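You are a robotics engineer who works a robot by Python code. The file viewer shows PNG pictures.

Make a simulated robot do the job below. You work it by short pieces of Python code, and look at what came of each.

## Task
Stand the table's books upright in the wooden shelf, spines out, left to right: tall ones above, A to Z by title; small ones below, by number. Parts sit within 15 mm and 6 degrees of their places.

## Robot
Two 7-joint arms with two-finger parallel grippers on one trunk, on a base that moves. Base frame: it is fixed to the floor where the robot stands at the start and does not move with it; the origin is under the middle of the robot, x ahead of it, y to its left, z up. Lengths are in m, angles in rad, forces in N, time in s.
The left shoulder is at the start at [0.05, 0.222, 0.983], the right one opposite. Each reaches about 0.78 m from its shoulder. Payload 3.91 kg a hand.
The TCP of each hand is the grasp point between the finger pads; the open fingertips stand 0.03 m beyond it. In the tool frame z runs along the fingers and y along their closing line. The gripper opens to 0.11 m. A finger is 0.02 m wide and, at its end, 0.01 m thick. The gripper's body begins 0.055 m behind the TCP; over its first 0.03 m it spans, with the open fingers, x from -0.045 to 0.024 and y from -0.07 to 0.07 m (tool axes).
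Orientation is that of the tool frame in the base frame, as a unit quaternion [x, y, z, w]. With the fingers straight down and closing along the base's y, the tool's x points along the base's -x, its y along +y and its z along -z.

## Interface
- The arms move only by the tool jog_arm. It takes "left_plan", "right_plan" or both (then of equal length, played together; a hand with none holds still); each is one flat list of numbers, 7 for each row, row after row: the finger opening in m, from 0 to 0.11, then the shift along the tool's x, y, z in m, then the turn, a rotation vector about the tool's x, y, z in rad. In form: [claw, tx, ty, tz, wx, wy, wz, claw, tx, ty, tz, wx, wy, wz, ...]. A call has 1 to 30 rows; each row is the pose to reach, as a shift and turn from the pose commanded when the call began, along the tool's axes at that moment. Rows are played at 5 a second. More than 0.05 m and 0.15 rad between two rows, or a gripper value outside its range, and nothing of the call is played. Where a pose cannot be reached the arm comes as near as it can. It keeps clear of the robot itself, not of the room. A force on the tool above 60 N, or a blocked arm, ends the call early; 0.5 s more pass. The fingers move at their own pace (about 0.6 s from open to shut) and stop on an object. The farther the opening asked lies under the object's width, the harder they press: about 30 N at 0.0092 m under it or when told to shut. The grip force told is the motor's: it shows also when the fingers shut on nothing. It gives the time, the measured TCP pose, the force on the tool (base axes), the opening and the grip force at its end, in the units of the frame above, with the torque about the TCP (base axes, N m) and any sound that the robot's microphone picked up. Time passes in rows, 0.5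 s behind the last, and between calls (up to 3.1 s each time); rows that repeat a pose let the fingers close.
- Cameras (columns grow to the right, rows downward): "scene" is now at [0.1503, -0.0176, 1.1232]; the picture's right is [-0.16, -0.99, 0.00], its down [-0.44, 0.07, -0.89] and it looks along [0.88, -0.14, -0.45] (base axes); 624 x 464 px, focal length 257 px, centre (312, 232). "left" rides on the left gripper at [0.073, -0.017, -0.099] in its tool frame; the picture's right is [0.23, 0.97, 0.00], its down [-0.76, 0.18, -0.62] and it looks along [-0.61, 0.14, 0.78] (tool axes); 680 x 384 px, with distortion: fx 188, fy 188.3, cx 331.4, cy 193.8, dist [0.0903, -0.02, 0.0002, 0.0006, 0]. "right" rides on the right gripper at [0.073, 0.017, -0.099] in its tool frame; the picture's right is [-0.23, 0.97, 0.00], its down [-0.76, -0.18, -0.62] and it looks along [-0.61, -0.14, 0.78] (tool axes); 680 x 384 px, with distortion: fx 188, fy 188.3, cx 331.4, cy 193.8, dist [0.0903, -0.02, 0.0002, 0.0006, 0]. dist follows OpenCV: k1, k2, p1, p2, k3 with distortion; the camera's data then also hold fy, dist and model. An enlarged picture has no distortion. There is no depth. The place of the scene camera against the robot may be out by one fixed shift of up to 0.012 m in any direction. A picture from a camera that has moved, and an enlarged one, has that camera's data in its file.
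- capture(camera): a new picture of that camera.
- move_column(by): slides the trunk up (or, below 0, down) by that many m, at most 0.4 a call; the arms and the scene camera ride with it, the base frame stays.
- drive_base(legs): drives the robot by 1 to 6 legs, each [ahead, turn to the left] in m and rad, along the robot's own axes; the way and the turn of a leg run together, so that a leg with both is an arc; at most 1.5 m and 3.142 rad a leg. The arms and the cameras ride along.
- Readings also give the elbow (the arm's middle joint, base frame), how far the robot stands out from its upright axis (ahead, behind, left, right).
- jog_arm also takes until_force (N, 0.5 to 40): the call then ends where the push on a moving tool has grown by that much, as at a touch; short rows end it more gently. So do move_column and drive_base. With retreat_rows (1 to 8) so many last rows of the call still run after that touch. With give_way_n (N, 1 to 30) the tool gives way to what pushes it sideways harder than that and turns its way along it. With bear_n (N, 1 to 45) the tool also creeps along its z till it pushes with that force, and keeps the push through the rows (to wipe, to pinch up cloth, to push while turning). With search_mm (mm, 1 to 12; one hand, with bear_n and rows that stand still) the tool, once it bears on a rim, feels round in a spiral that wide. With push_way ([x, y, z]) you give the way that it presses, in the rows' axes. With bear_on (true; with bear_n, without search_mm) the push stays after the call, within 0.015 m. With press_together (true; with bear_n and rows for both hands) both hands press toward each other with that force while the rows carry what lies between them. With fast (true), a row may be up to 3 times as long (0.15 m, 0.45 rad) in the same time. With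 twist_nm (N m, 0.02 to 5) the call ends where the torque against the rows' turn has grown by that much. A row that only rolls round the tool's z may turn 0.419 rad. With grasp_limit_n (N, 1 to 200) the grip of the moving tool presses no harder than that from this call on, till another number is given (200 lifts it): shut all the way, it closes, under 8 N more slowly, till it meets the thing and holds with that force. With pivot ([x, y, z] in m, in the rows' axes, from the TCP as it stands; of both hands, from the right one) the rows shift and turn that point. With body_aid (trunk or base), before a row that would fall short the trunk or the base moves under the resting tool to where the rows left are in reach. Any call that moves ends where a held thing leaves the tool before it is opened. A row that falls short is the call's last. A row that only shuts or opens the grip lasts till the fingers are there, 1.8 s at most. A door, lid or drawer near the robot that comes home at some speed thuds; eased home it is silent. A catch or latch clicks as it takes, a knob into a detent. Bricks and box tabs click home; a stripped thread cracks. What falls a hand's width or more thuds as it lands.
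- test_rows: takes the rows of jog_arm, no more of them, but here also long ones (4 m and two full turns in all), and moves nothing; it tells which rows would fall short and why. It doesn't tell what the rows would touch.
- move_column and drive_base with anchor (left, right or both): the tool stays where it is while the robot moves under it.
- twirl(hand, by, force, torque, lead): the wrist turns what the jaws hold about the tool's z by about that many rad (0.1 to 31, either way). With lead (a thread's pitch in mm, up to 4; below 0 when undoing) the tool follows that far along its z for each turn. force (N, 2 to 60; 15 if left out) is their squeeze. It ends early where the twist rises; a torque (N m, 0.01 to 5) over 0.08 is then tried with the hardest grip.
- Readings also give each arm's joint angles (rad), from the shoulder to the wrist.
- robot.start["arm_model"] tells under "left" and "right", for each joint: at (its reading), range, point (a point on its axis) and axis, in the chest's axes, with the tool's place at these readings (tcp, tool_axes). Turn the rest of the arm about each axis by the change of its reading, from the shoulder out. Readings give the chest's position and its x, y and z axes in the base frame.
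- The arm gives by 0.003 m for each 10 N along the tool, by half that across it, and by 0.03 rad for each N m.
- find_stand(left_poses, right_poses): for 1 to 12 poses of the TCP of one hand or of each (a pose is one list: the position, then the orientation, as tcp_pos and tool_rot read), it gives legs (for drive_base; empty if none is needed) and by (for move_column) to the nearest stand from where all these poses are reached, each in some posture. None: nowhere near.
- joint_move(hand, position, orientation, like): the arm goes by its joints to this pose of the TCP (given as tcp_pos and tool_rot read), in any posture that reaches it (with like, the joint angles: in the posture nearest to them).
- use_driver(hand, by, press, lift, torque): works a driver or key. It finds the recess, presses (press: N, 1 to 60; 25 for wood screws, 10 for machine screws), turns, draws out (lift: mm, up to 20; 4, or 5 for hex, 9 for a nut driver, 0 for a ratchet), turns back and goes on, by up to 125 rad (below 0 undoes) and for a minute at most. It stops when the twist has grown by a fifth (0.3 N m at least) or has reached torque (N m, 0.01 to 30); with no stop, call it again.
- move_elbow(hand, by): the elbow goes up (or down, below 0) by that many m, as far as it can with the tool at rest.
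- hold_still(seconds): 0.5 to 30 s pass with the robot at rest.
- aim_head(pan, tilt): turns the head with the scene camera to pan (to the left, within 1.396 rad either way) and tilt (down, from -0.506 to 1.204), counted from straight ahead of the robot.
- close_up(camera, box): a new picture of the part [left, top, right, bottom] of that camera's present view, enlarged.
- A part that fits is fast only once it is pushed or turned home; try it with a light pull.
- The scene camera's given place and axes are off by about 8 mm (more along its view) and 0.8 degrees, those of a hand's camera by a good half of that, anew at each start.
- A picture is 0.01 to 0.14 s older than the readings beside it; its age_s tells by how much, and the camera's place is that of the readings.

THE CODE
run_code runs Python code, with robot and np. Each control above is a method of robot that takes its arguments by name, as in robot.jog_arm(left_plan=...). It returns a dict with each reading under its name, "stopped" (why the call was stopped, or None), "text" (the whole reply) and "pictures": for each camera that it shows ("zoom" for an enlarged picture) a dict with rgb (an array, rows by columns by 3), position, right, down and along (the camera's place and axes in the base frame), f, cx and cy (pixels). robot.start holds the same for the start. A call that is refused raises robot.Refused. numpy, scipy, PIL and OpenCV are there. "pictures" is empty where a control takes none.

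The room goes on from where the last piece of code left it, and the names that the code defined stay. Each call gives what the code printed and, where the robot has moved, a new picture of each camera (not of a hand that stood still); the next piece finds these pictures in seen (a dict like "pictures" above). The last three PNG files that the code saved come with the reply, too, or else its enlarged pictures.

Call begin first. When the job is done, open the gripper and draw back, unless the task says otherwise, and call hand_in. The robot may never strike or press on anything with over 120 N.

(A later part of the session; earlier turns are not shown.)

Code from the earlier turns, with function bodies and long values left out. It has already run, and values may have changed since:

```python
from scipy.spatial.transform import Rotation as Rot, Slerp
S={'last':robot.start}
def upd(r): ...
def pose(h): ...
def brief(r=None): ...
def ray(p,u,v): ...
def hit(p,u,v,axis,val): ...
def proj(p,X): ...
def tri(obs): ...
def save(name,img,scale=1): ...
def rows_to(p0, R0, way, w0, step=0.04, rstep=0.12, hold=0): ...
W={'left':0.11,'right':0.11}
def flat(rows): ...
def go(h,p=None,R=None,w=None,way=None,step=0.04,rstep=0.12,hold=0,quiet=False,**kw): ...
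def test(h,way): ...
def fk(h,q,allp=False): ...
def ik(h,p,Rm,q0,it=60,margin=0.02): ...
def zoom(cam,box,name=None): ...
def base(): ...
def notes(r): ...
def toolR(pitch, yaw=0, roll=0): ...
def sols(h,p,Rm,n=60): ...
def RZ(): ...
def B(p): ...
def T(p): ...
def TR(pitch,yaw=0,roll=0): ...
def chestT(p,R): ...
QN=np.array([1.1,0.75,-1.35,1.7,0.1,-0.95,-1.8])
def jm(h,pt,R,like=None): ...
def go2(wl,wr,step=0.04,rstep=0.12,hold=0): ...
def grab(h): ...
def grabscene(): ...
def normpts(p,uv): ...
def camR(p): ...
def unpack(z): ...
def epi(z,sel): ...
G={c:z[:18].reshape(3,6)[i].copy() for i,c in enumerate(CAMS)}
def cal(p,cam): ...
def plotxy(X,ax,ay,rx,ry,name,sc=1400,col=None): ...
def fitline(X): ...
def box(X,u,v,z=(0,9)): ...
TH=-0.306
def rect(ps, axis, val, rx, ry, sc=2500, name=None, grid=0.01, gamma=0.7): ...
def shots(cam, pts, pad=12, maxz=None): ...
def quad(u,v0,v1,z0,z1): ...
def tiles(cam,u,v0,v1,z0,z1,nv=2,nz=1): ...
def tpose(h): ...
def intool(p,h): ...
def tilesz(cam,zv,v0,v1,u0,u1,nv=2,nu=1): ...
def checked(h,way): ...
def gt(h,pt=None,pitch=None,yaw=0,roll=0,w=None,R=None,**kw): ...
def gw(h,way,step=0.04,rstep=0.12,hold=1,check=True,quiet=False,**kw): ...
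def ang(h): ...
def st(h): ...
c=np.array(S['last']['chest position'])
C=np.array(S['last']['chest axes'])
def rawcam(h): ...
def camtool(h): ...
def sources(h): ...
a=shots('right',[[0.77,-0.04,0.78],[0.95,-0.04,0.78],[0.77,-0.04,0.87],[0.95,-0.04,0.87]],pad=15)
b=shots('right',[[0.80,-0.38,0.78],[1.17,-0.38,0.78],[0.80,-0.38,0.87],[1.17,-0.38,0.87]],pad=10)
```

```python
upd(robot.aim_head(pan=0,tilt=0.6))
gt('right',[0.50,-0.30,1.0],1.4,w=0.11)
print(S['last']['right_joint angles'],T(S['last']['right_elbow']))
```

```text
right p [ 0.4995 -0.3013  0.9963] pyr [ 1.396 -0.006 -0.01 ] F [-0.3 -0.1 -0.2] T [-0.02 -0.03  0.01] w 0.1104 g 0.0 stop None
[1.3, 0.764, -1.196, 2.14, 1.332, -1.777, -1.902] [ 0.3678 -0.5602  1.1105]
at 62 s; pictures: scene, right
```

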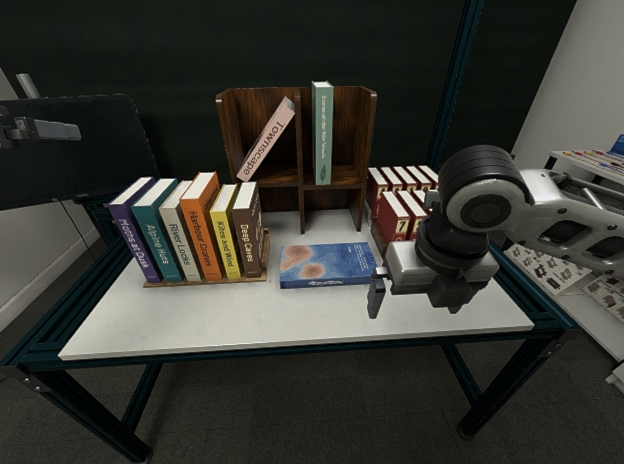

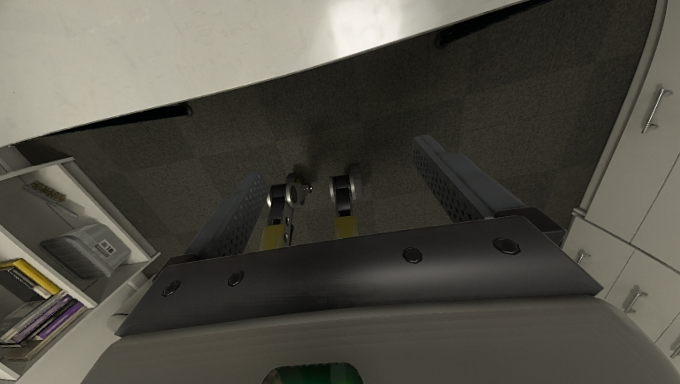

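```python
def fused(h):
    ss=sources(h);p=np.mean([s[0] for s in ss],0);R=Rot.from_quat([s[1].as_quat() for s in ss]).mean()
    return T(p),RZ().inv()*R
CMD={h:fused(h) for h in('left','right')}
def PR(pitch,yaw=0,roll=0): return toolR(pitch,yaw,roll)
def angs(R):
    y,pi,ro=(R*toolR(0).inv()).as_euler('ZYX');return np.round([pi,y,ro],3)
def st(h,tag=''):
    r=S['last'];p,R=fused(h)
    print(tag,h[0],p,'pyr',angs(R),'F',T(r[h+'_force']).round(1),'T',T(r[h+'_ft_torque']).round(2),'w',r[h+'_gripper_width'],'g',r[h+'_grasp_force'],('STOP '+str(r['stopped'])) if r['stopped'] else '')
SKIP=('time_s','left_','right_','trunk travel','robot x','stands out','chest','head pan','left joints allow','right joints allow')
def extra(r):
    ex=[l for l in r['text'].split('\n') if not l.startswith(SKIP)]
    if ex:print('   NOTE',ex)
    return ex
def blend(h,gain):
    p,R=fused(h);pc,Rc=CMD[h]
    CMD[h]=(pc+gain*(p-pc),Rc*Rot.from_rotvec(gain*(Rc.inv()*R).as_rotvec()))
TGT={h:CMD[h] for h in CMD}
def mv(h,p=None,R=None,w=None,way=None,step=0.035,rstep=0.1,hold=1,gain=0.4,check=True,tag='',quiet=False,**kw):
    way=way or [(p,R,w)]
    full=[];pp,Rp=TGT[h]
    for a,b,c in way:
        pp=pp if a is None else np.array(a,float);Rp=Rp if b is None else b;full.append((pp,Rp,c))
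    rows=rows_to(*CMD[h],full,W[h],step,rstep,hold);assert len(rows)<=30,len(rows)
    if check:
        t=robot.test_rows(**{h+'_plan':flat(rows)})['text']
        if 'short' in t: raise RuntimeError(t)
    r=upd(robot.jog_arm(**{h+'_plan':flat(rows)},**kw));W[h]=rows[-1][0]
    if r['stopped'] or 'short' in r['text']:
        CMD[h]=fused(h);TGT[h]=CMD[h]
    else:
        CMD[h]=(pp,Rp);TGT[h]=(pp,Rp);blend(h,gain)
    if not quiet or r['stopped']:st(h,tag)
    extra(r);return r
def rel(h,d,**kw): return mv(h,TGT[h][0]+np.array(d,float),**kw)
def jmv(h,pt,R,like=None):
    p=B(pt);Rb=RZ()*R;q,e=ik(h,*chestT(p,Rb),QN if like is None else like)
    assert e<2e-3,(q,e)
    r=upd(robot.joint_move(hand=h,position=list(map(float,p)),orientation=list(map(float,Rb.as_quat())),like=list(map(float,q))));extra(r)
    CMD[h]=(np.array(pt,float),R);TGT[h]=CMD[h];blend(h,0.3);st(h,'jm');print('   q',r[h+'_joint angles']);return r
def chestpose():
    c,a=base();return T(c),a-TH
def carry(fn):
    c0,a0=chestpose();r=upd(fn());c1,a1=chestpose();extra(r)
    if r['stopped']:print('STOP',r['stopped'])
    D=Rot.from_euler('z',a1-a0)
    for h in CMD:
        CMD[h]=(c1+D.apply(CMD[h][0]-c0),D*CMD[h][1]);blend(h,0.4);TGT[h]=CMD[h]
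    print('chest',c1,round(a1,3));return r
def drive(legs): return carry(lambda:robot.drive_base(legs=[[float(a),float(b)] for a,b in legs]))
def column(z): return carry(lambda:robot.move_column(by=float(z-chestpose()[0][2])))
def arm(h):
    r=S['last'];c=np.array(r['chest position']);C=np.array(r['chest axes']);pts=fk(h,r[h+'_joint angles'],True)[2]
    print('   q',r[h+'_joint angles'],'elbow',T(C.T@pts[3]+c).round(3),'wrist',T(C.T@pts[5]+c).round(3),'chest',T(c).round(3))
p=cal(seen['right'],'right')
print('edge',[hit(p,u,v,2,0.779) for u,v in((0,145),(200,96),(400,39))])
p=shots('scene',[[0.52,-0.1,0.72],[0.52,-0.3,0.72],[0.62,-0.1,0.78],[0.62,-0.3,0.78]]);rect(p,0,0.572,(-0.1,-0.3),(0.82,0.68),3000,'a')
mv('right',[0.58,-0.24,1.02],PR(1.1));arm('right')
mv('left',[0.62,0.28,1.22],PR(0.4));arm('left')
c,a=chestpose()
drive([[0,-a],[0.27-c[0],0]])
```

```text
edge [array([0.5864, 0.2666, 0.779 ]), array([ 0.5859, -0.1068,  0.779 ]), array([ 0.5874, -0.3999,  0.779 ])]
 r [ 0.5819 -0.2391  1.0208] pyr [ 1.098  0.001 -0.002] F [ 0.2  0.3 -0.2] T [ 0.01 -0.01  0.01] w 0.1104 g 0.1 
   q [1.375, 0.532, -1.265, 1.953, 1.026, -1.691, -1.895] elbow [ 0.411 -0.506  1.12 ] wrist [ 0.495 -0.239  1.19 ] chest [ 0.116 -0.135  1.166]
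 l [0.6189 0.2792 1.2187] pyr [ 0.393 -0.001  0.004] F [-0.2  0.9  0.3] T [ 0.01 -0.01  0.  ] w 0.1101 g 0.1 
   q [2.122, 1.595, -1.663, 1.984, 1.201, -0.939, -2.601] elbow [0.203 0.382 1.171] wrist [0.444 0.28  1.293] chest [ 0.116 -0.135  1.166]
chest [ 0.265  -0.1354  1.1657] -0.002
at 66 s; pictures: scene, right, left, a.png
```

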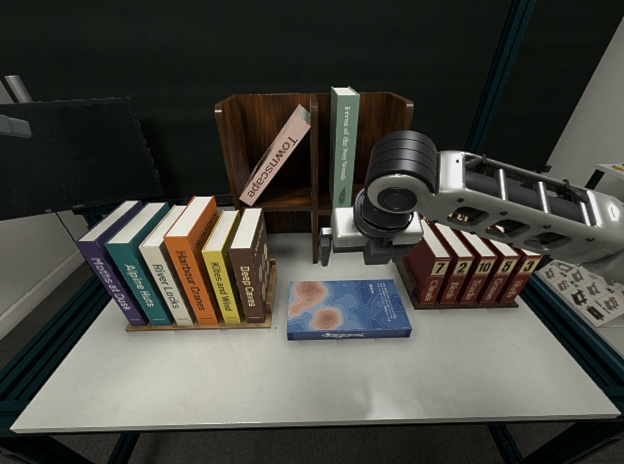

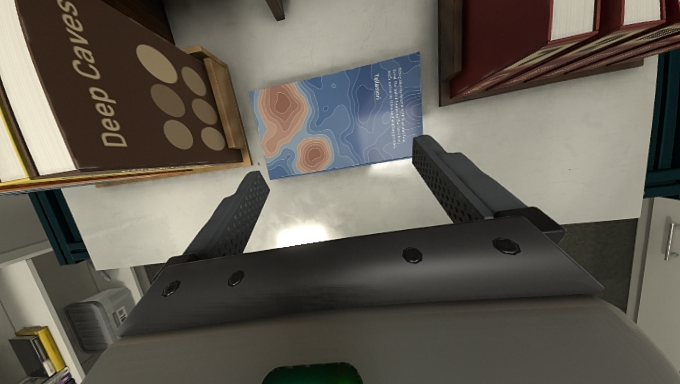

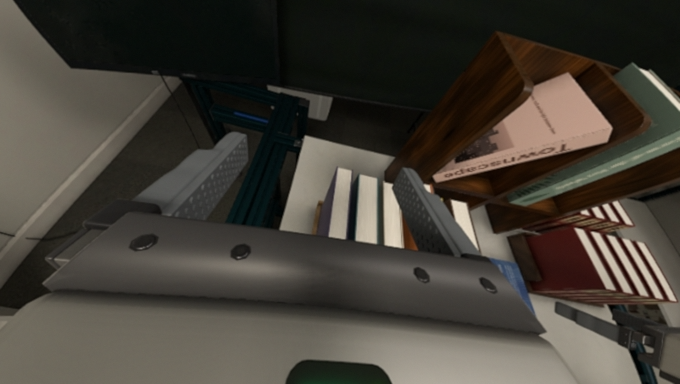

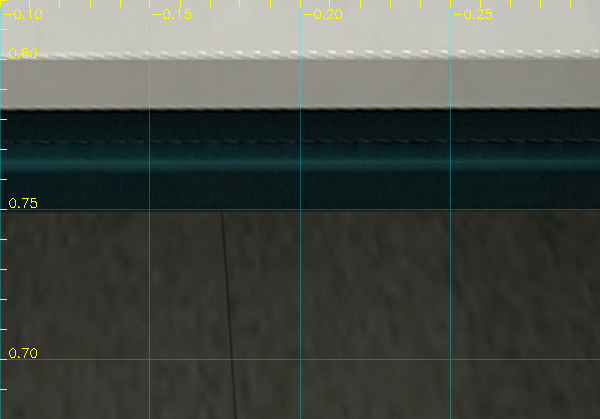

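```python
column(1.08)
mv('right',way=[([0.84,-0.211,0.90],PR(1.1),None),([0.900,-0.211,0.86],None,None),([0.900,-0.211,0.828],None,None)]);arm('right')
mv('right',[0.900,-0.211,0.800],step=0.003,until_force=3)
```

```text
chest [ 0.2673 -0.1343  1.0808] -0.002
 r [ 0.8998 -0.211   0.8273] pyr [ 1.095 -0.001 -0.006] F [-0.   0.4  0.2] T [ 0.03 -0.01 -0.01] w 0.1104 g 0.0 
   q [1.285, 0.225, -1.342, 1.065, 0.894, -1.251, -2.285] elbow [ 0.601 -0.405  1.002] wrist [ 0.814 -0.21   0.997] chest [ 0.267 -0.134  1.081]
 r [ 0.9007 -0.2097  0.8115] pyr [1.102 0.008 0.002] F [-2.5 -0.9  3.4] T [0.13 0.05 0.12] w 0.1104 g 0.0 STOP stopped in row 8 (right hand): the force on the tool changed by as much as was asked; the commanded pose now lies on the row's line, as far along as the tool got
   NOTE ["stopped in row 8 (right hand): the force on the tool changed by as much as was asked; the commanded pose now lies on the row's line, as far along as the tool got"]
at 72 s; pictures: scene, right, left
```

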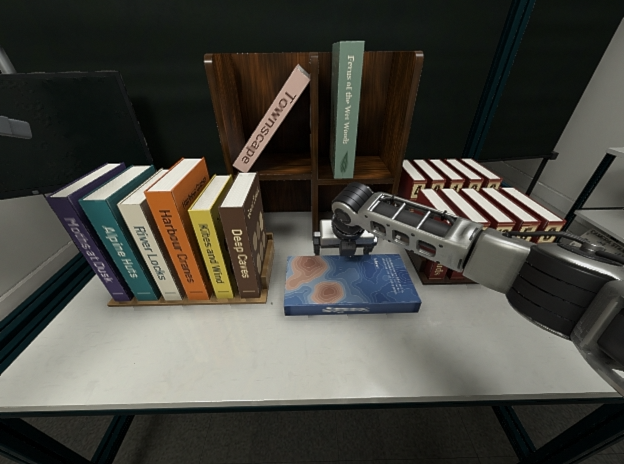

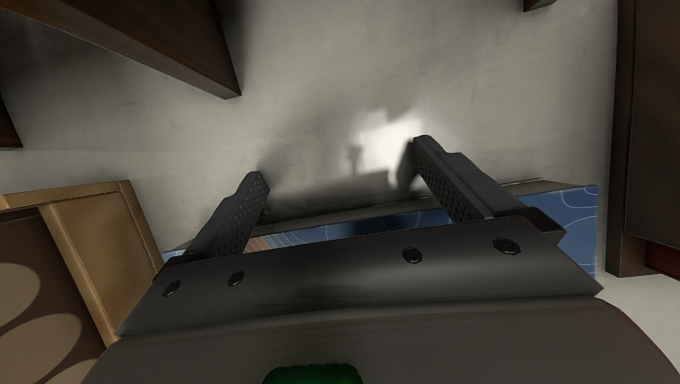

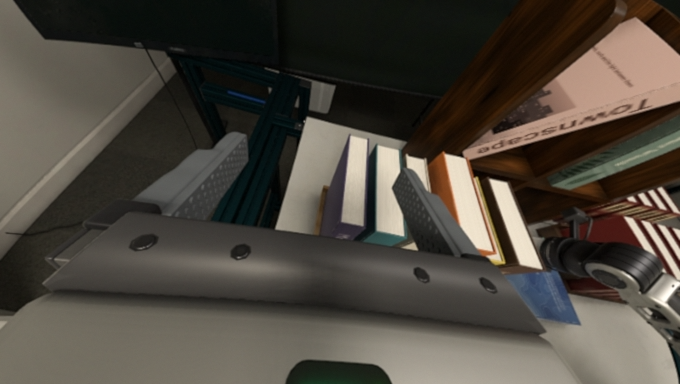

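```python
mv('right',[0.900,-0.211,0.819],PR(1.1))
mv('right',[0.86,-0.211,0.819],step=0.005,until_force=15)
mv('right',[0.73,-0.211,0.819],step=0.008);arm('right')
upd(robot.aim_head(pan=0,tilt=0.8))
```

```text
r [ 0.8994 -0.2115  0.8199] pyr [ 1.102 -0.003  0.001] F [-0.6 -0.3 -0.3] T [-0.01 -0.01  0.  ] w 0.1104 g 0.1 
 r [ 0.8597 -0.2116  0.8194] pyr [ 1.101 -0.006 -0.003] F [ 0.2 -0.2  1. ] T [-0.04 -0.    0.02] w 0.1104 g 0.0 
 r [ 0.7304 -0.2102  0.8188] pyr [ 1.101 -0.003  0.   ] F [ 0.4  0.3 -0.1] T [ 0.01 -0.01 -0.01] w 0.1104 g 0.0 
   q [1.141, 0.513, -1.393, 1.911, 0.749, -1.546, -1.805] elbow [ 0.563 -0.486  0.972] wrist [ 0.645 -0.21   0.989] chest [ 0.267 -0.134  1.081]
at 80 s; pictures: scene, right
```

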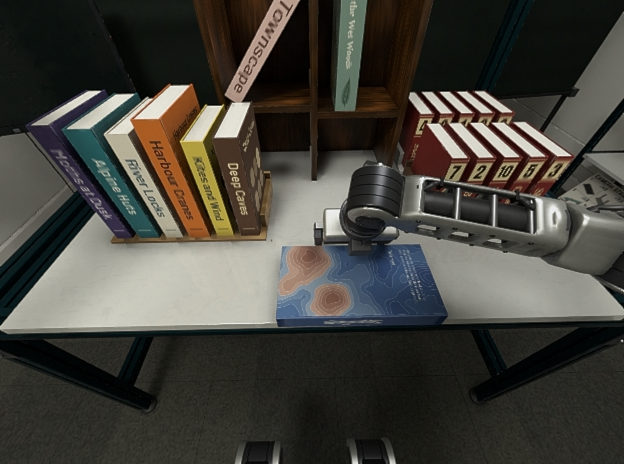

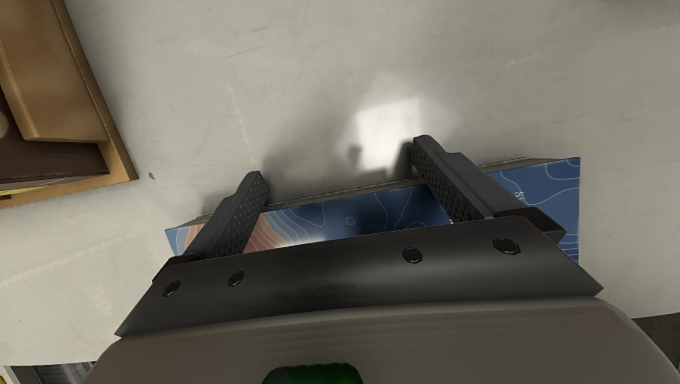

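```python
mv('right',[0.687,-0.211,0.819],step=0.004)
mv('right',way=[([0.70,-0.211,0.825],None,None),([0.71,-0.211,0.88],None,None),([0.76,-0.30,1.02],PR(0.5),None)]);arm('right')
rect(tilesz('scene',0.812,-0.05,-0.38,0.50,0.72,2,1),2,0.812,(-0.05,-0.38),(0.72,0.50),2500,'flat')
upd(robot.aim_head(pan=0,tilt=0.3))
rect(tiles('scene',0.979,0.07,-0.17,0.94,1.22,1,2),0,0.9795,(0.07,-0.17),(1.22,0.94),3000,'town')
```

```text
r [ 0.6871 -0.2107  0.818 ] pyr [ 1.102 -0.005  0.   ] F [ 0.6 -0.5  3.6] T [ 0.1   0.   -0.01] w 0.1104 g 0.1 
 r [ 0.7571 -0.2999  1.0198] pyr [0.498 0.003 0.002] F [-0.1 -0.7  0.7] T [-0.    0.01 -0.01] w 0.1104 g 0.1 
   q [1.361, 0.869, -1.222, 2.279, 0.545, -1.52, -1.861] elbow [ 0.52  -0.572  1.044] wrist [ 0.591 -0.3    1.11 ] chest [ 0.267 -0.134  1.081]
at 86 s; pictures: scene, right, flat.png, town.png
```

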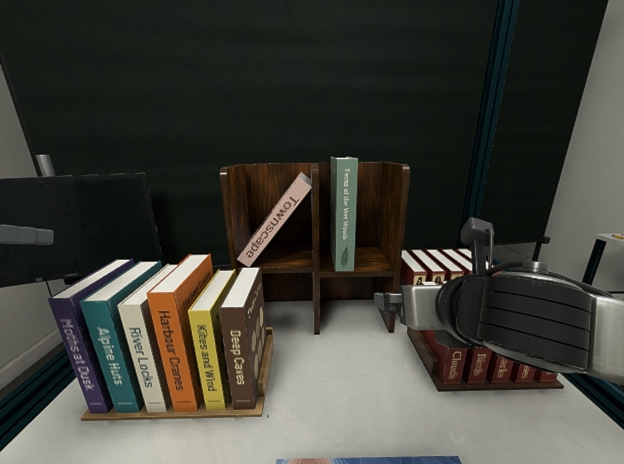

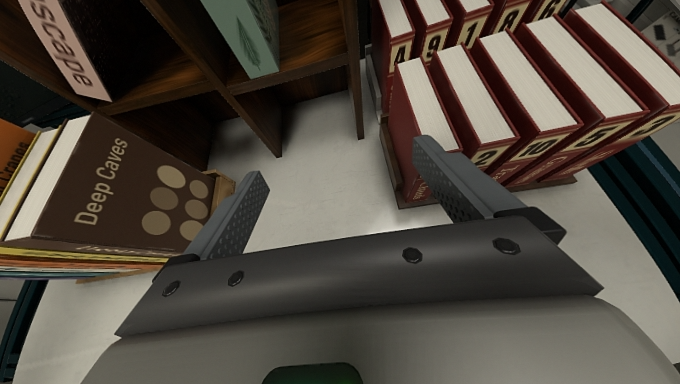

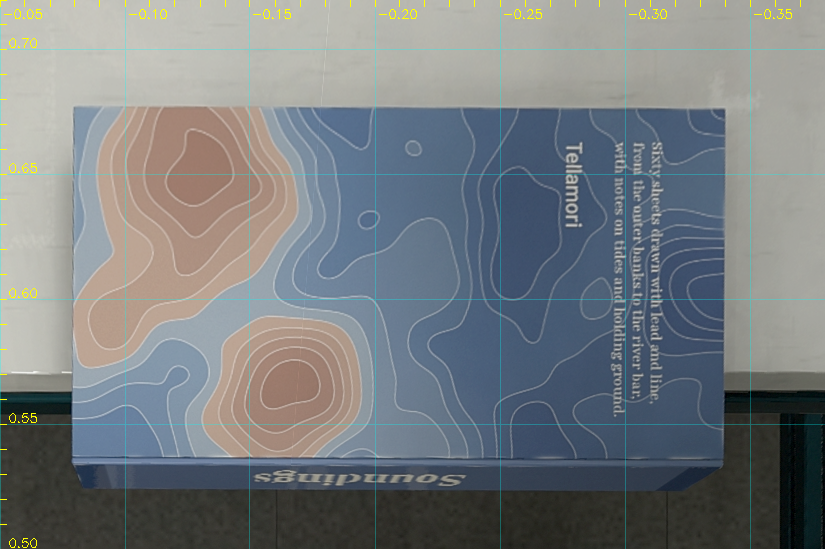

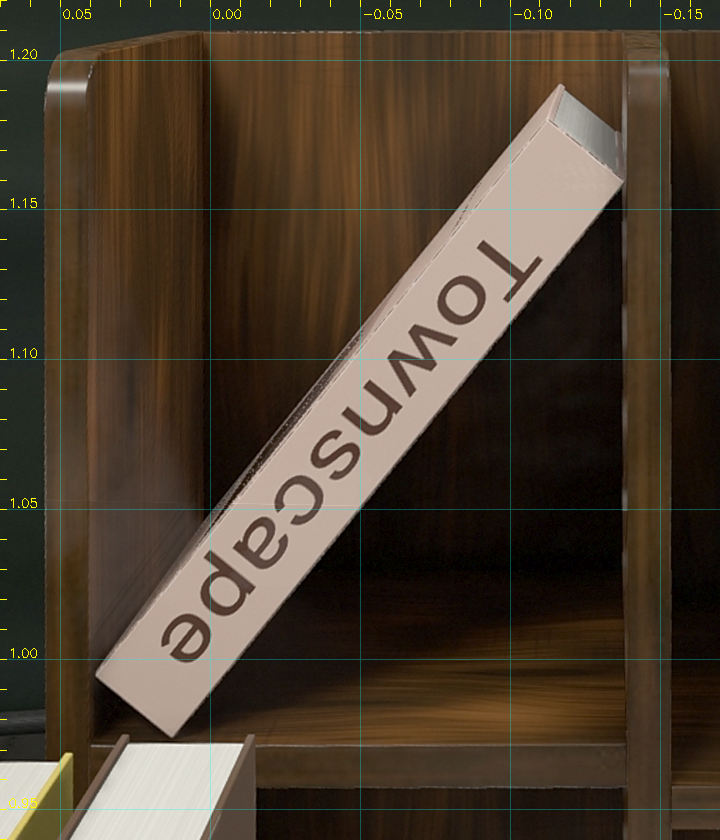

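```python
def RX(a): return Rot.from_euler('x',a)
mv('right',[0.76,-0.25,1.10],PR(0.2),w=0.06)
column(1.14)
c,a=chestpose();drive([[0.33-c[0],0]])
RT=RX(0.68)*PR(0.0)
mv('right',way=[([0.88,-0.10,1.11],RT,0.06),([0.925,-0.0626,1.0923],RT,0.06)]);arm('right')
mv('right');
def toolview(h,name,xp=0.0,ry=(-0.06,0.06),rz=(0.12,-0.03),box=None):
    b=box or ([200,60,480,260] if h=='right' else [190,60,470,260])
    p=cal(zoom(h,b),h);return p
p=toolview('right','a')
```

```text
r [ 0.7617 -0.2518  1.1009] pyr [ 0.2   -0.001  0.002] F [ 0.4 -0.1  0.8] T [-0.02 -0.01  0.01] w 0.0605 g 0.0 
chest [ 0.2666 -0.1352  1.1388] -0.002
chest [ 0.3282 -0.1359  1.1386] -0.002
 r [ 0.9232 -0.0623  1.0935] pyr [ 0.    -0.002  0.68 ] F [ 0.2 -1.   0.5] T [-0.01  0.03  0.  ] w 0.0605 g 0.1 
   q [1.25, -0.002, -1.342, 1.454, -0.318, -1.389, -1.072] elbow [ 0.662 -0.339  1.049] wrist [ 0.733 -0.062  1.093] chest [ 0.328 -0.136  1.139]
 r [ 0.9242 -0.0623  1.0929] pyr [ 0.001 -0.001  0.68 ] F [0.1 0.3 0.1] T [ 0.03 -0.01  0.  ] w 0.0605 g 0.0
at 92 s; pictures: scene, right, left, 244_zoom.png
```

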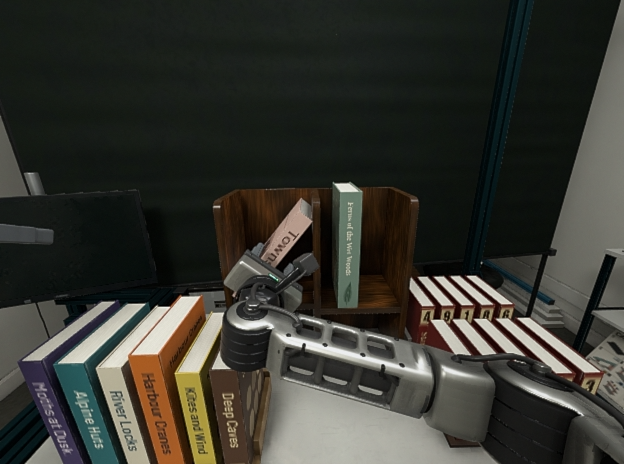

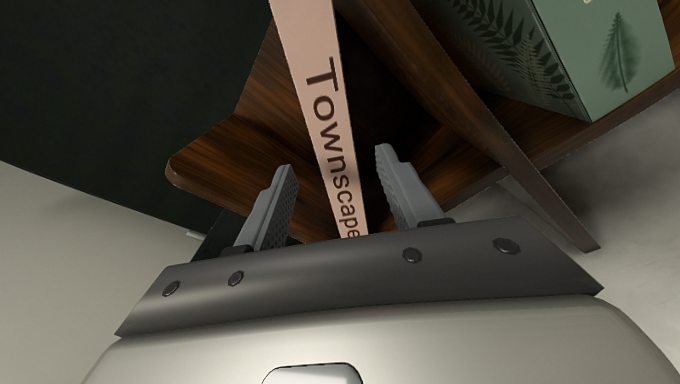

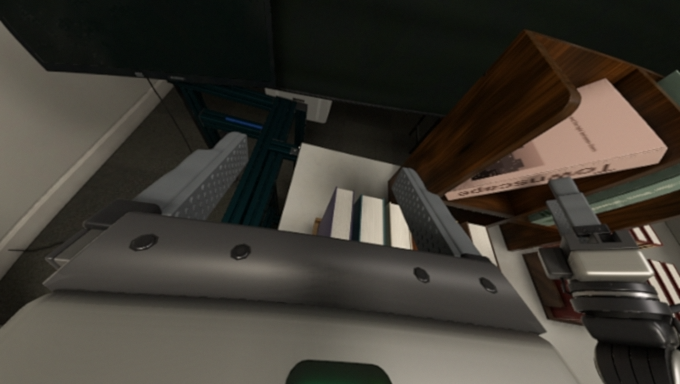

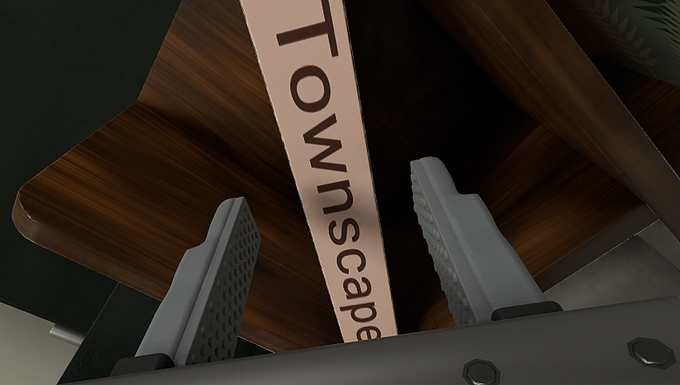

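```python
def toolcam(p,h):
    o,R=camtool(h);g=G[h];q=dict(p);q['position']=o+R@g[3:]+TOFF[h];Rn=R@Rot.from_rotvec(g[:3]).as_matrix();q['right'],q['down'],q['along']=Rn.T;return q
TOFF={'left':np.zeros(3),'right':np.zeros(3)}
def tv(h,box=None):
    return toolcam(zoom(h,box or [190,60,480,260]),h)
q=tv('right');print(q['position'])
a=rect(q,0,0.010,(-0.05,0.05),(0.05,-0.05),5000)
def rect_tz(q,zp,ry,rxx,sc):
    # plane tool z = zp ; picture x = tool y, picture up = tool x
    return rect(q,2,zp,ry,rxx,sc)
b=rect_tz(q,0.9795-fused('right')[0][0],(-0.05,0.05),(0.05,-0.05),5000)
save('a',np.hstack([a,b]))
```

```text
[ 0.0712  0.0151 -0.0946]
at 92 s; pictures: a.png
```

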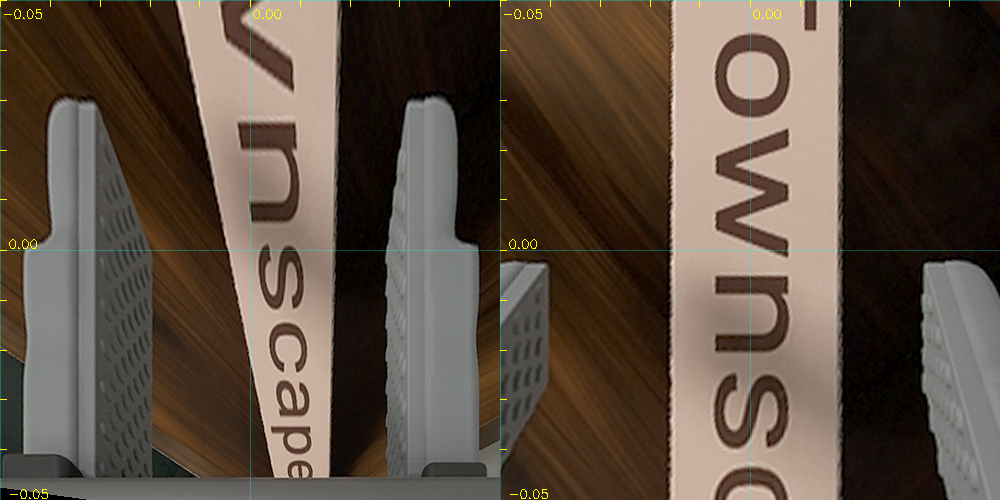

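```python
mv('right',[0.9915,-0.0632,1.0918],step=0.008,until_force=8)
mv('right',w=0.0,hold=3,gain=0)
def tw(cv,cz,roll): return ([0.9915,cv-0.02*np.sin(roll),cz+0.02*np.cos(roll)],RX(roll)*PR(0.0),None)
mv('right',way=[tw(-0.0505,1.084,0.64),tw(-0.0505,1.094,0.55)],step=0.004,rstep=0.02,gain=0,hold=3)
```

```text
r [ 0.9921 -0.0621  1.0941] pyr [ 0.002 -0.001  0.681] F [-0.7  0.3 -0.1] T [ 0.03 -0.02  0.01] w 0.0605 g 0.2 
 r [ 0.9927 -0.0627  1.092 ] pyr [-0.001 -0.001  0.683] F [-0.2  0.   1.1] T [ 0.11 -0.08  0.01] w 0.0337 g 30.7 
 r [ 0.9934 -0.0621  1.1106] pyr [0.001 0.    0.555] F [-0.2  0.5 -2.3] T [-0.03  0.1  -0.01] w 0.0337 g 29.6
at 99 s; pictures: scene, right
```

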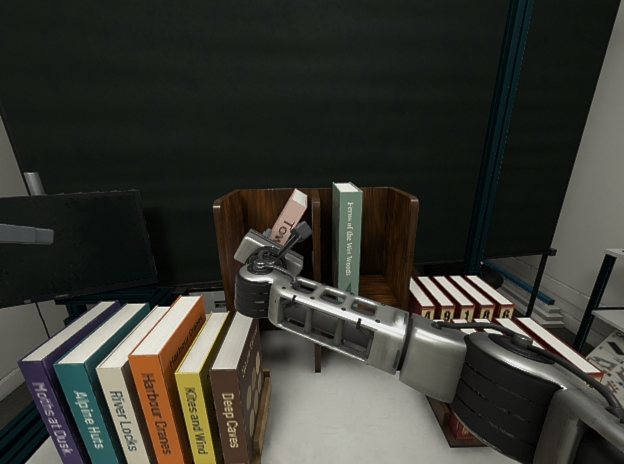

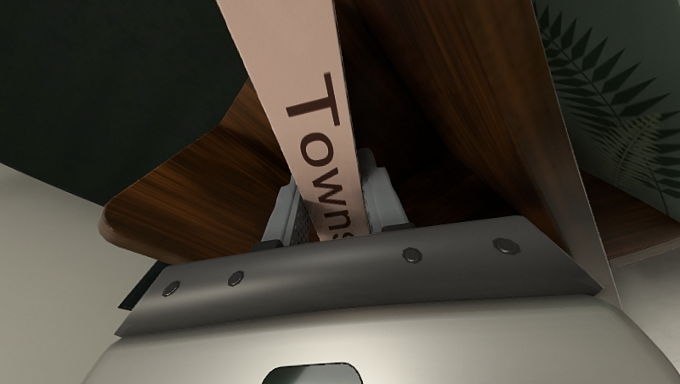

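```python
mv('right',way=[tw(-0.0505,1.105,0.35),tw(-0.06,1.108,0.0),tw(-0.085,1.108,0.0)],step=0.01,rstep=0.05,gain=0.2)
mv('right',[0.815,-0.085,1.128],step=0.012);arm('right')
mv('right',way=[([0.80,-0.20,1.12],None,None),([0.815,-0.305,1.108],None,None)],step=0.02);arm('right')
```

```text
r [ 0.9938 -0.0847  1.1294] pyr [-0.001  0.004  0.   ] F [ 0.2 -0.7 -1.5] T [0.03 0.11 0.01] w 0.0337 g 29.9 
 r [ 0.8166 -0.0851  1.127 ] pyr [-0.001  0.002  0.   ] F [ 0.8 -0.8 -1.8] T [-0.02  0.17  0.  ] w 0.0337 g 30.3 
   q [1.431, 0.105, -1.51, 1.92, -0.138, -1.801, -1.663] elbow [ 0.673 -0.37   1.103] wrist [ 0.627 -0.086  1.127] chest [ 0.329 -0.136  1.144]
 r [ 0.815  -0.3059  1.1066] pyr [-0.     0.002  0.002] F [ 0.3 -0.1 -2.3] T [0.03 0.14 0.01] w 0.0337 g 30.0 
   q [1.347, 0.948, -1.492, 2.381, -0.162, -1.421, -1.592] elbow [ 0.563 -0.588  1.103] wrist [ 0.625 -0.306  1.107] chest [ 0.329 -0.136  1.144]
at 108 s; pictures: scene, right
```

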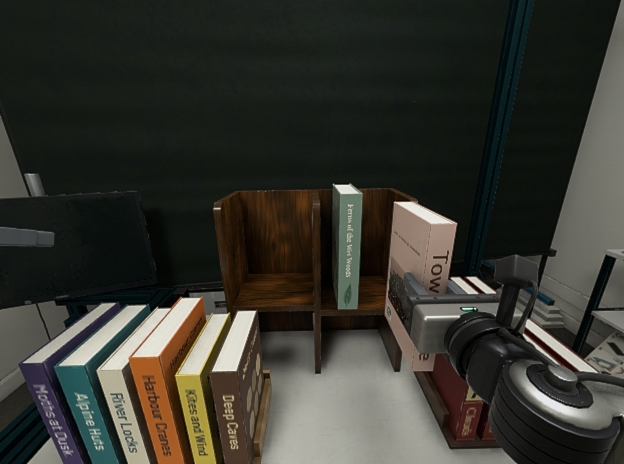

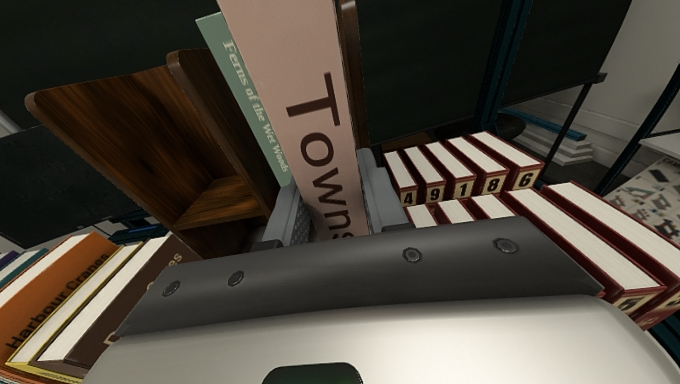

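```python
def sideview(h,half,name='a',du=(-0.04,0.17),dz=(0.14,-0.17),side=1,sc=2000):
    p,R=fused(h);v=p[1]+side*half
    s=shots('scene',[[p[0]+a,v,p[2]+b] for a in du for b in dz],pad=4)
    return rect(s,1,v,(p[0]+du[1],p[0]+du[0]) if side>0 else (p[0]+du[0],p[0]+du[1]),(p[2]+dz[0],p[2]+dz[1]),sc,name)
sideview('right',0.0168)
rect(tiles('scene',0.976,-0.12,-0.36,0.92,1.0,2,1),0,0.976,(-0.12,-0.36),(1.0,0.92),4000,'b');
rect(tilesz('scene',0.958,-0.12,-0.30,0.95,1.02,1,1),2,0.958,(-0.12,-0.30),(1.02,0.95),4000,'c');
```

```text
at 108 s; pictures: a.png, b.png, c.png
```

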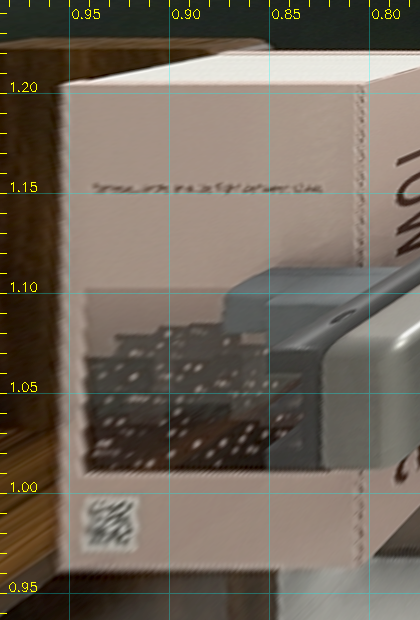

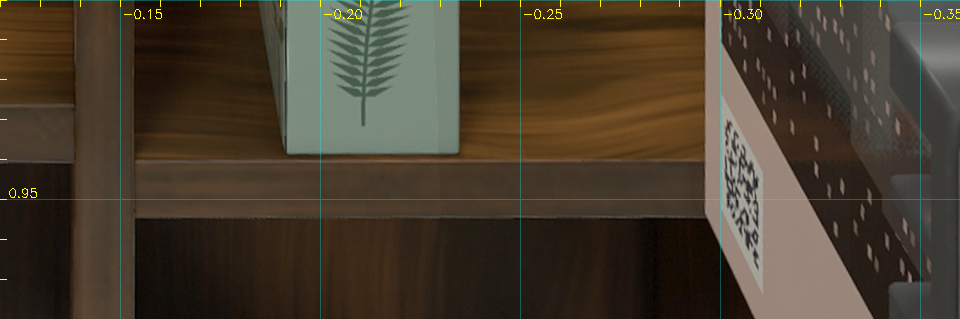

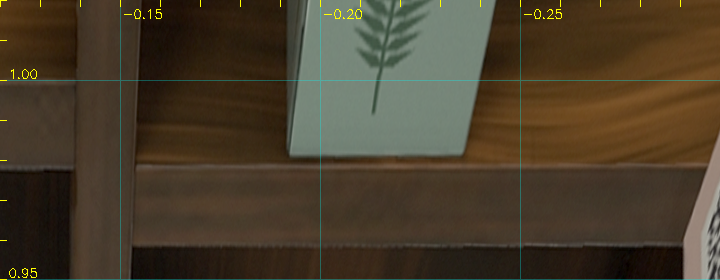

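```python
mv('right',[0.815,-0.305,1.115])
mv('right',[0.941,-0.305,1.113],step=0.01,until_force=5)
mv('right',[0.941,-0.305,1.106],step=0.003,until_force=3)
mv('right',[0.941,-0.320,1.106],step=0.0015,until_force=3)
```

```text
r [ 0.8164 -0.305   1.1135] pyr [-0.     0.003  0.002] F [-0.5 -0.5 -2.2] T [-0.    0.1   0.01] w 0.0337 g 29.6 
 r [ 0.9413 -0.3048  1.1144] pyr [ 0.     0.003 -0.   ] F [-0.2 -0.5 -2.3] T [ 0.01  0.11 -0.02] w 0.0337 g 30.1 
 r [ 0.9401 -0.3067  1.1046] pyr [0.    0.003 0.002] F [-0.4  0.5 -2.7] T [0.   0.13 0.04] w 0.0337 g 30.2 
 r [ 0.941  -0.3165  1.106 ] pyr [ 0.003  0.004 -0.002] F [-0.8  1.2 -1.6] T [0.   0.05 0.05] w 0.0337 g 30.4 STOP stopped in row 11 (right hand): the force on the tool changed by as much as was asked; the commanded pose now lies on the row's line, as far along as the tool got
   NOTE ["stopped in row 11 (right hand): the force on the tool changed by as much as was asked; the commanded pose now lies on the row's line, as far along as the tool got"]
at 119 s; pictures: scene, right
```

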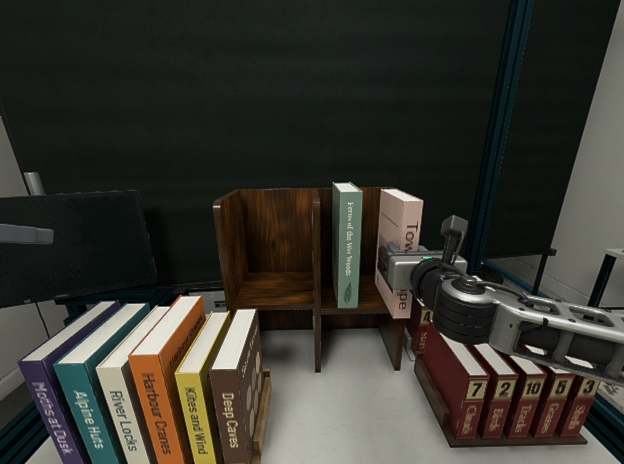

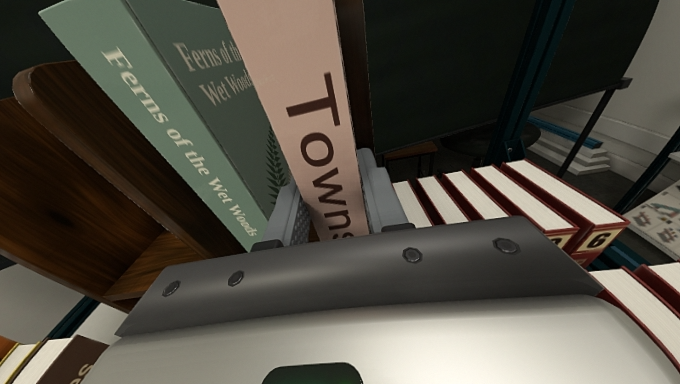

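```python
SKIP=SKIP+('stopped in row',)
def st(h,tag=''):
    r=S['last'];p,R=fused(h);s=r['stopped']
    if s and 'as much as was asked' in s:s='touch '+s.split('(')[0][11:]
    print(tag,h[0],p,'pyr',angs(R),'F',T(r[h+'_force']).round(1),'T',T(r[h+'_ft_torque']).round(2),'w',r[h+'_gripper_width'],'g',r[h+'_grasp_force'],('STOP '+str(s)) if s else '')
mv('right',[0.941,-0.3158,1.106],PR(0.0),gain=0)
mv('right',[0.941,-0.3158,1.092],step=0.001,until_force=2.5,gain=0)
mv('right',w=0.05,hold=3,gain=0)
rel('right',[-0.06,0,0],step=0.01)
```

```text
r [ 0.9411 -0.3157  1.1058] pyr [ 0.001 -0.003 -0.002] F [ 0.6 -0.2 -2.3] T [ 0.02  0.11 -0.03] w 0.0337 g 30.2 
 r [ 0.9399 -0.3153  1.0985] pyr [-0.004 -0.005 -0.002] F [-0.7  0.9  0.1] T [ 0.01 -0.01  0.08] w 0.0337 g 30.1 STOP touch row 11 
 r [ 0.9414 -0.3148  1.0975] pyr [-0.004 -0.002 -0.   ] F [0.  0.  0.3] T [ 0.01  0.   -0.02] w 0.0496 g 0.0 
 r [ 0.882  -0.3154  1.0982] pyr [-0.005 -0.004 -0.002] F [0.1 0.  0.3] T [0.01 0.03 0.03] w 0.0496 g 0.1
at 125 s; pictures: scene, right
```

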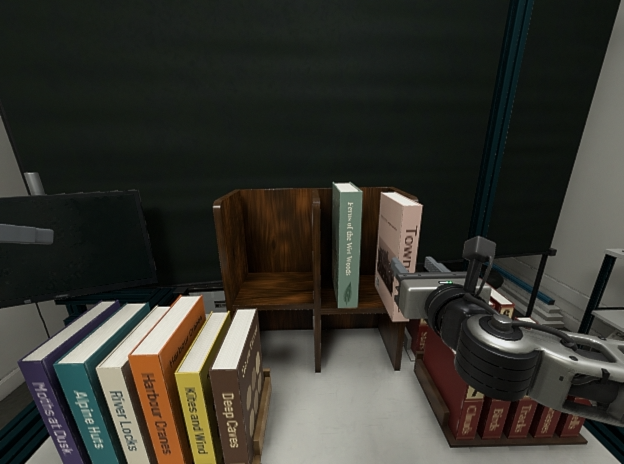

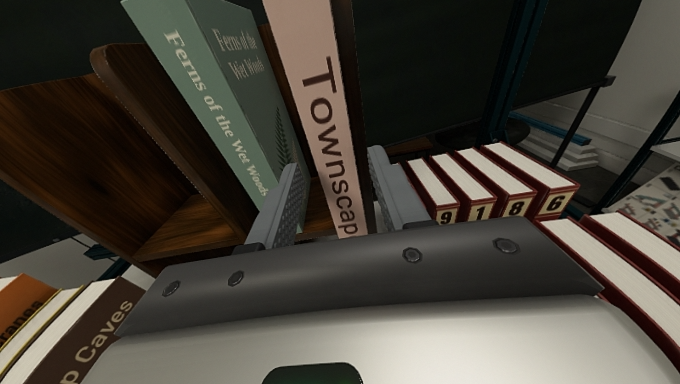

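```python
mv('right',[0.885,-0.3160,1.03],PR(0.0),w=0.006,hold=2)
mv('right',[0.9505,-0.3160,1.03],step=0.004,until_force=5)
rel('right',[-0.09,0.0,0.02],step=0.02);arm('right')
def front(cam,u,v0,v1,z0,z1,name='a',sc=2500,nv=2,nz=1):
    return rect(tiles(cam,u,v0,v1,z0,z1,nv,nz),0,u,(v0,v1),(z1,z0),sc,name)
front('scene',0.98,-0.13,-0.36,0.93,1.23);
```

```text
r [ 0.883  -0.3159  1.0298] pyr [ 0.     0.006 -0.002] F [-0.1  0.1 -0.9] T [ 0.05 -0.04  0.01] w 0.0052 g 0.2 
 r [ 0.9442 -0.3144  1.0316] pyr [ 0.002  0.006 -0.001] F [ 0.2 -0.3  0.4] T [-0.02 -0.05 -0.03] w 0.0052 g 0.0 STOP touch row 17 
 r [ 0.8553 -0.315   1.0509] pyr [ 0.002  0.004 -0.002] F [-0.3  0.3  0.8] T [ 0.02 -0.04  0.04] w 0.0052 g 0.1 
   q [1.218, 0.925, -1.511, 2.192, -0.319, -1.264, -1.513] elbow [ 0.562 -0.583  1.074] wrist [ 0.666 -0.315  1.052] chest [ 0.329 -0.135  1.14 ]
at 132 s; pictures: scene, right, a.png
```

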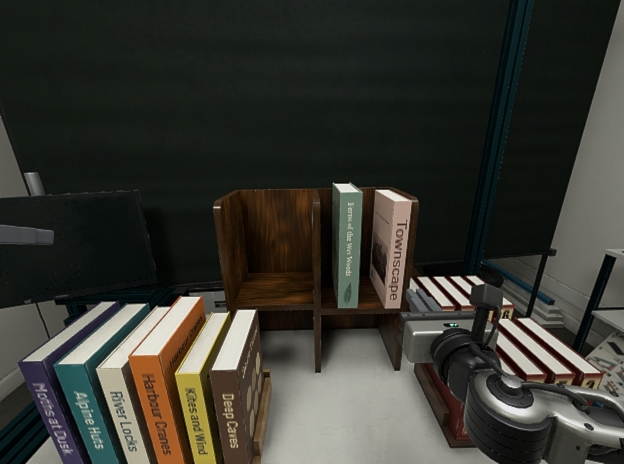

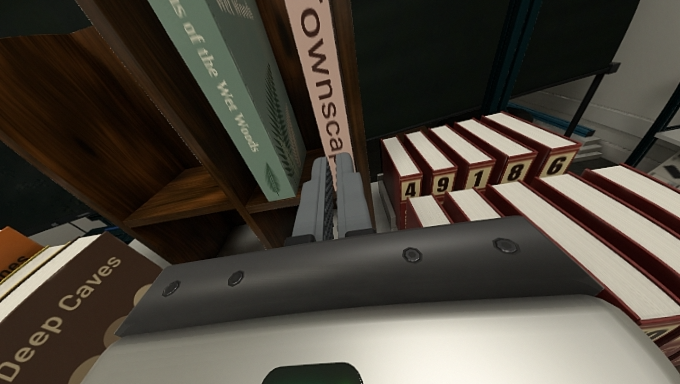

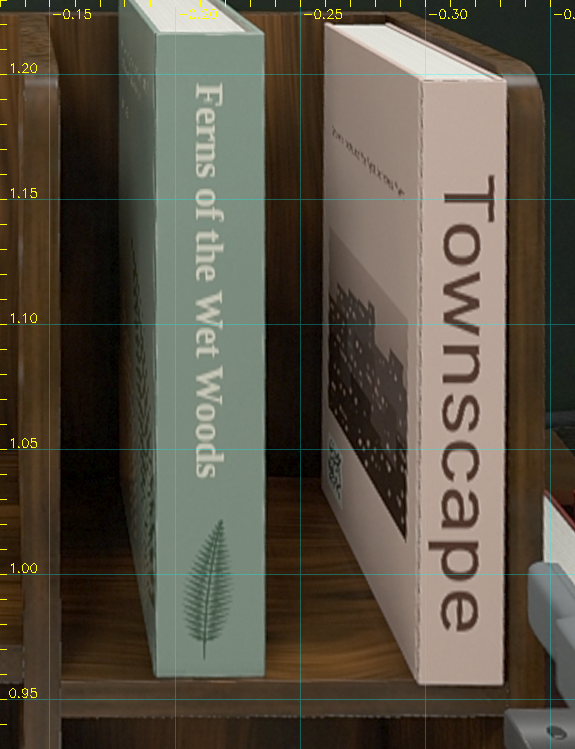

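```python
mv('right',[0.82,-0.30,1.08],PR(0.1),w=0.07)
drive([[-0.28,0]])
column(1.05)
RS=RX(np.pi/2)*PR(0)
def plan(h,poses,q0=None):
    q=np.array(S['last'][h+'_joint angles'] if q0 is None else q0);c=np.array(S['last']['chest position']);C=np.array(S['last']['chest axes'])
    for p,R in poses:
        q,e=ik(h,*chestT(B(p),RZ()*R),q);pts=fk(h,q,True)[2]
        print(np.round(p,3),q.round(2),round(e,4),'elbow',T(C.T@pts[3]+c).round(2))
plan('right',[([0.50,-0.25,0.95],RX(0.8)*PR(0)),([0.48,-0.21,0.88],RS),([0.48,-0.21,0.796],RS),([0.548,-0.21,0.796],RS),([0.52,-0.25,0.95],RS),([0.55,-0.27,1.0],PR(0))])
arm('right');arm('left')
```

```text
r [ 0.8213 -0.2989  1.0817] pyr [ 0.104 -0.002  0.005] F [ 0.7 -0.7  0.7] T [-0.01  0.01 -0.01] w 0.0695 g 0.0 
chest [ 0.0626 -0.134   1.1407] -0.009
chest [ 0.0637 -0.1337  1.0508] -0.009
[ 0.5  -0.25  0.95] [ 0.95  0.71 -1.43  2.41 -0.52 -1.62 -0.93] 0.0001 elbow [ 0.31 -0.54  0.91]
[ 0.48 -0.21  0.88] [ 0.64  0.55 -1.41  2.26 -0.84 -1.55 -0.19] 0.0 elbow [ 0.27 -0.5   0.84]
[ 0.48  -0.21   0.796] [ 0.54  0.54 -1.5   2.03 -1.   -1.46  0.04] 0.0 elbow [ 0.25 -0.49  0.82]
[ 0.548 -0.21   0.796] [ 0.64  0.5  -1.42  1.86 -0.89 -1.32  0.09] 0.0001 elbow [ 0.27 -0.48  0.84]
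[ 0.52 -0.25  0.95] [ 0.8   0.67 -1.23  2.35 -0.53 -1.49 -0.26] 0.0001 elbow [ 0.29 -0.53  0.89]
[ 0.55 -0.27  1.  ] [ 1.33  0.8  -1.53  2.33 -0.21 -1.52 -1.59] 0.0 elbow [ 0.33 -0.56  1.  ]
   q [1.302, 0.908, -1.45, 2.349, -0.07, -1.431, -1.63] elbow [ 0.302 -0.58   1.   ] wrist [ 0.365 -0.299  1.011] chest [ 0.064 -0.134  1.051]
   q [2.105, 1.599, -1.653, 1.993, 1.194, -0.934, -2.592] elbow [0.129 0.386 1.055] wrist [0.374 0.292 1.175] chest [ 0.064 -0.134  1.051]
at 136 s; pictures: scene, right, left
```

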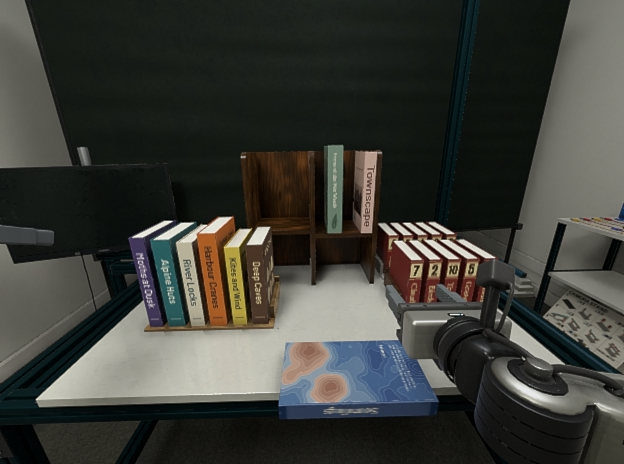

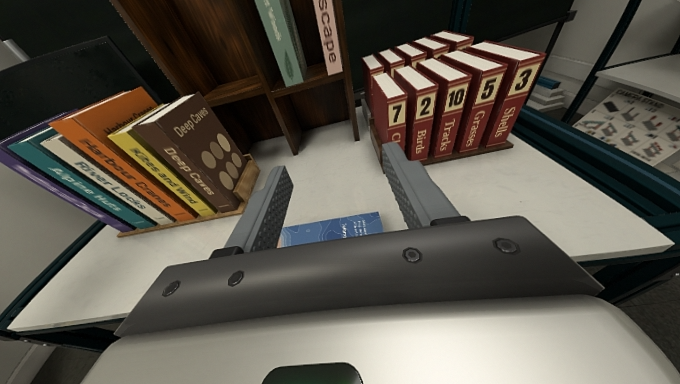

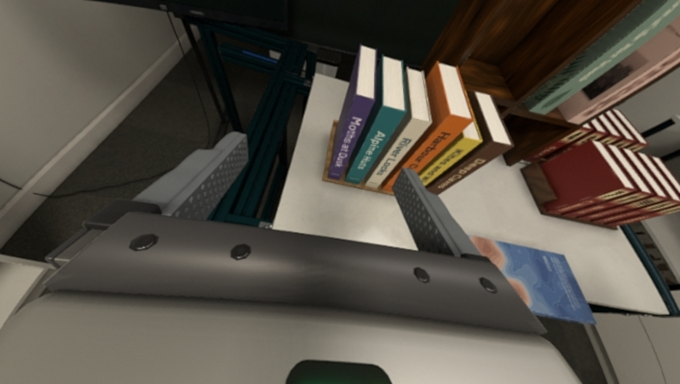

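```python
drive([[-0.05,0]])
mv('right',way=[([0.48,-0.24,0.95],RX(0.8)*PR(0),0.06),([0.475,-0.21,0.88],RS,None),([0.475,-0.21,0.797],RS,None)]);arm('right')
mv('right',[0.485,-0.21,0.7965])
q=tv('right')
rect(q,2,0.536-fused('right')[0][0],(-0.05,0.05),(0.07,-0.05),5000,'a');
```

```text
chest [ 0.0129 -0.1338  1.0513] -0.009
 r [ 0.4732 -0.2081  0.7954] pyr [-0.005 -0.003  1.568] F [ 0.2 -0.6 -0.3] T [ 0.02 -0.    0.  ] w 0.0597 g 0.1 
   q [0.569, 0.506, -1.41, 1.913, -0.946, -1.351, 0.052] elbow [ 0.208 -0.485  0.826] wrist [ 0.283 -0.208  0.795] chest [ 0.013 -0.134  1.052]
 r [ 0.4844 -0.2093  0.7958] pyr [ 0.001 -0.003  1.567] F [0.4 0.  0.5] T [ 0.04 -0.02  0.02] w 0.0597 g 0.1
at 142 s; pictures: scene, right, left, a.png
```

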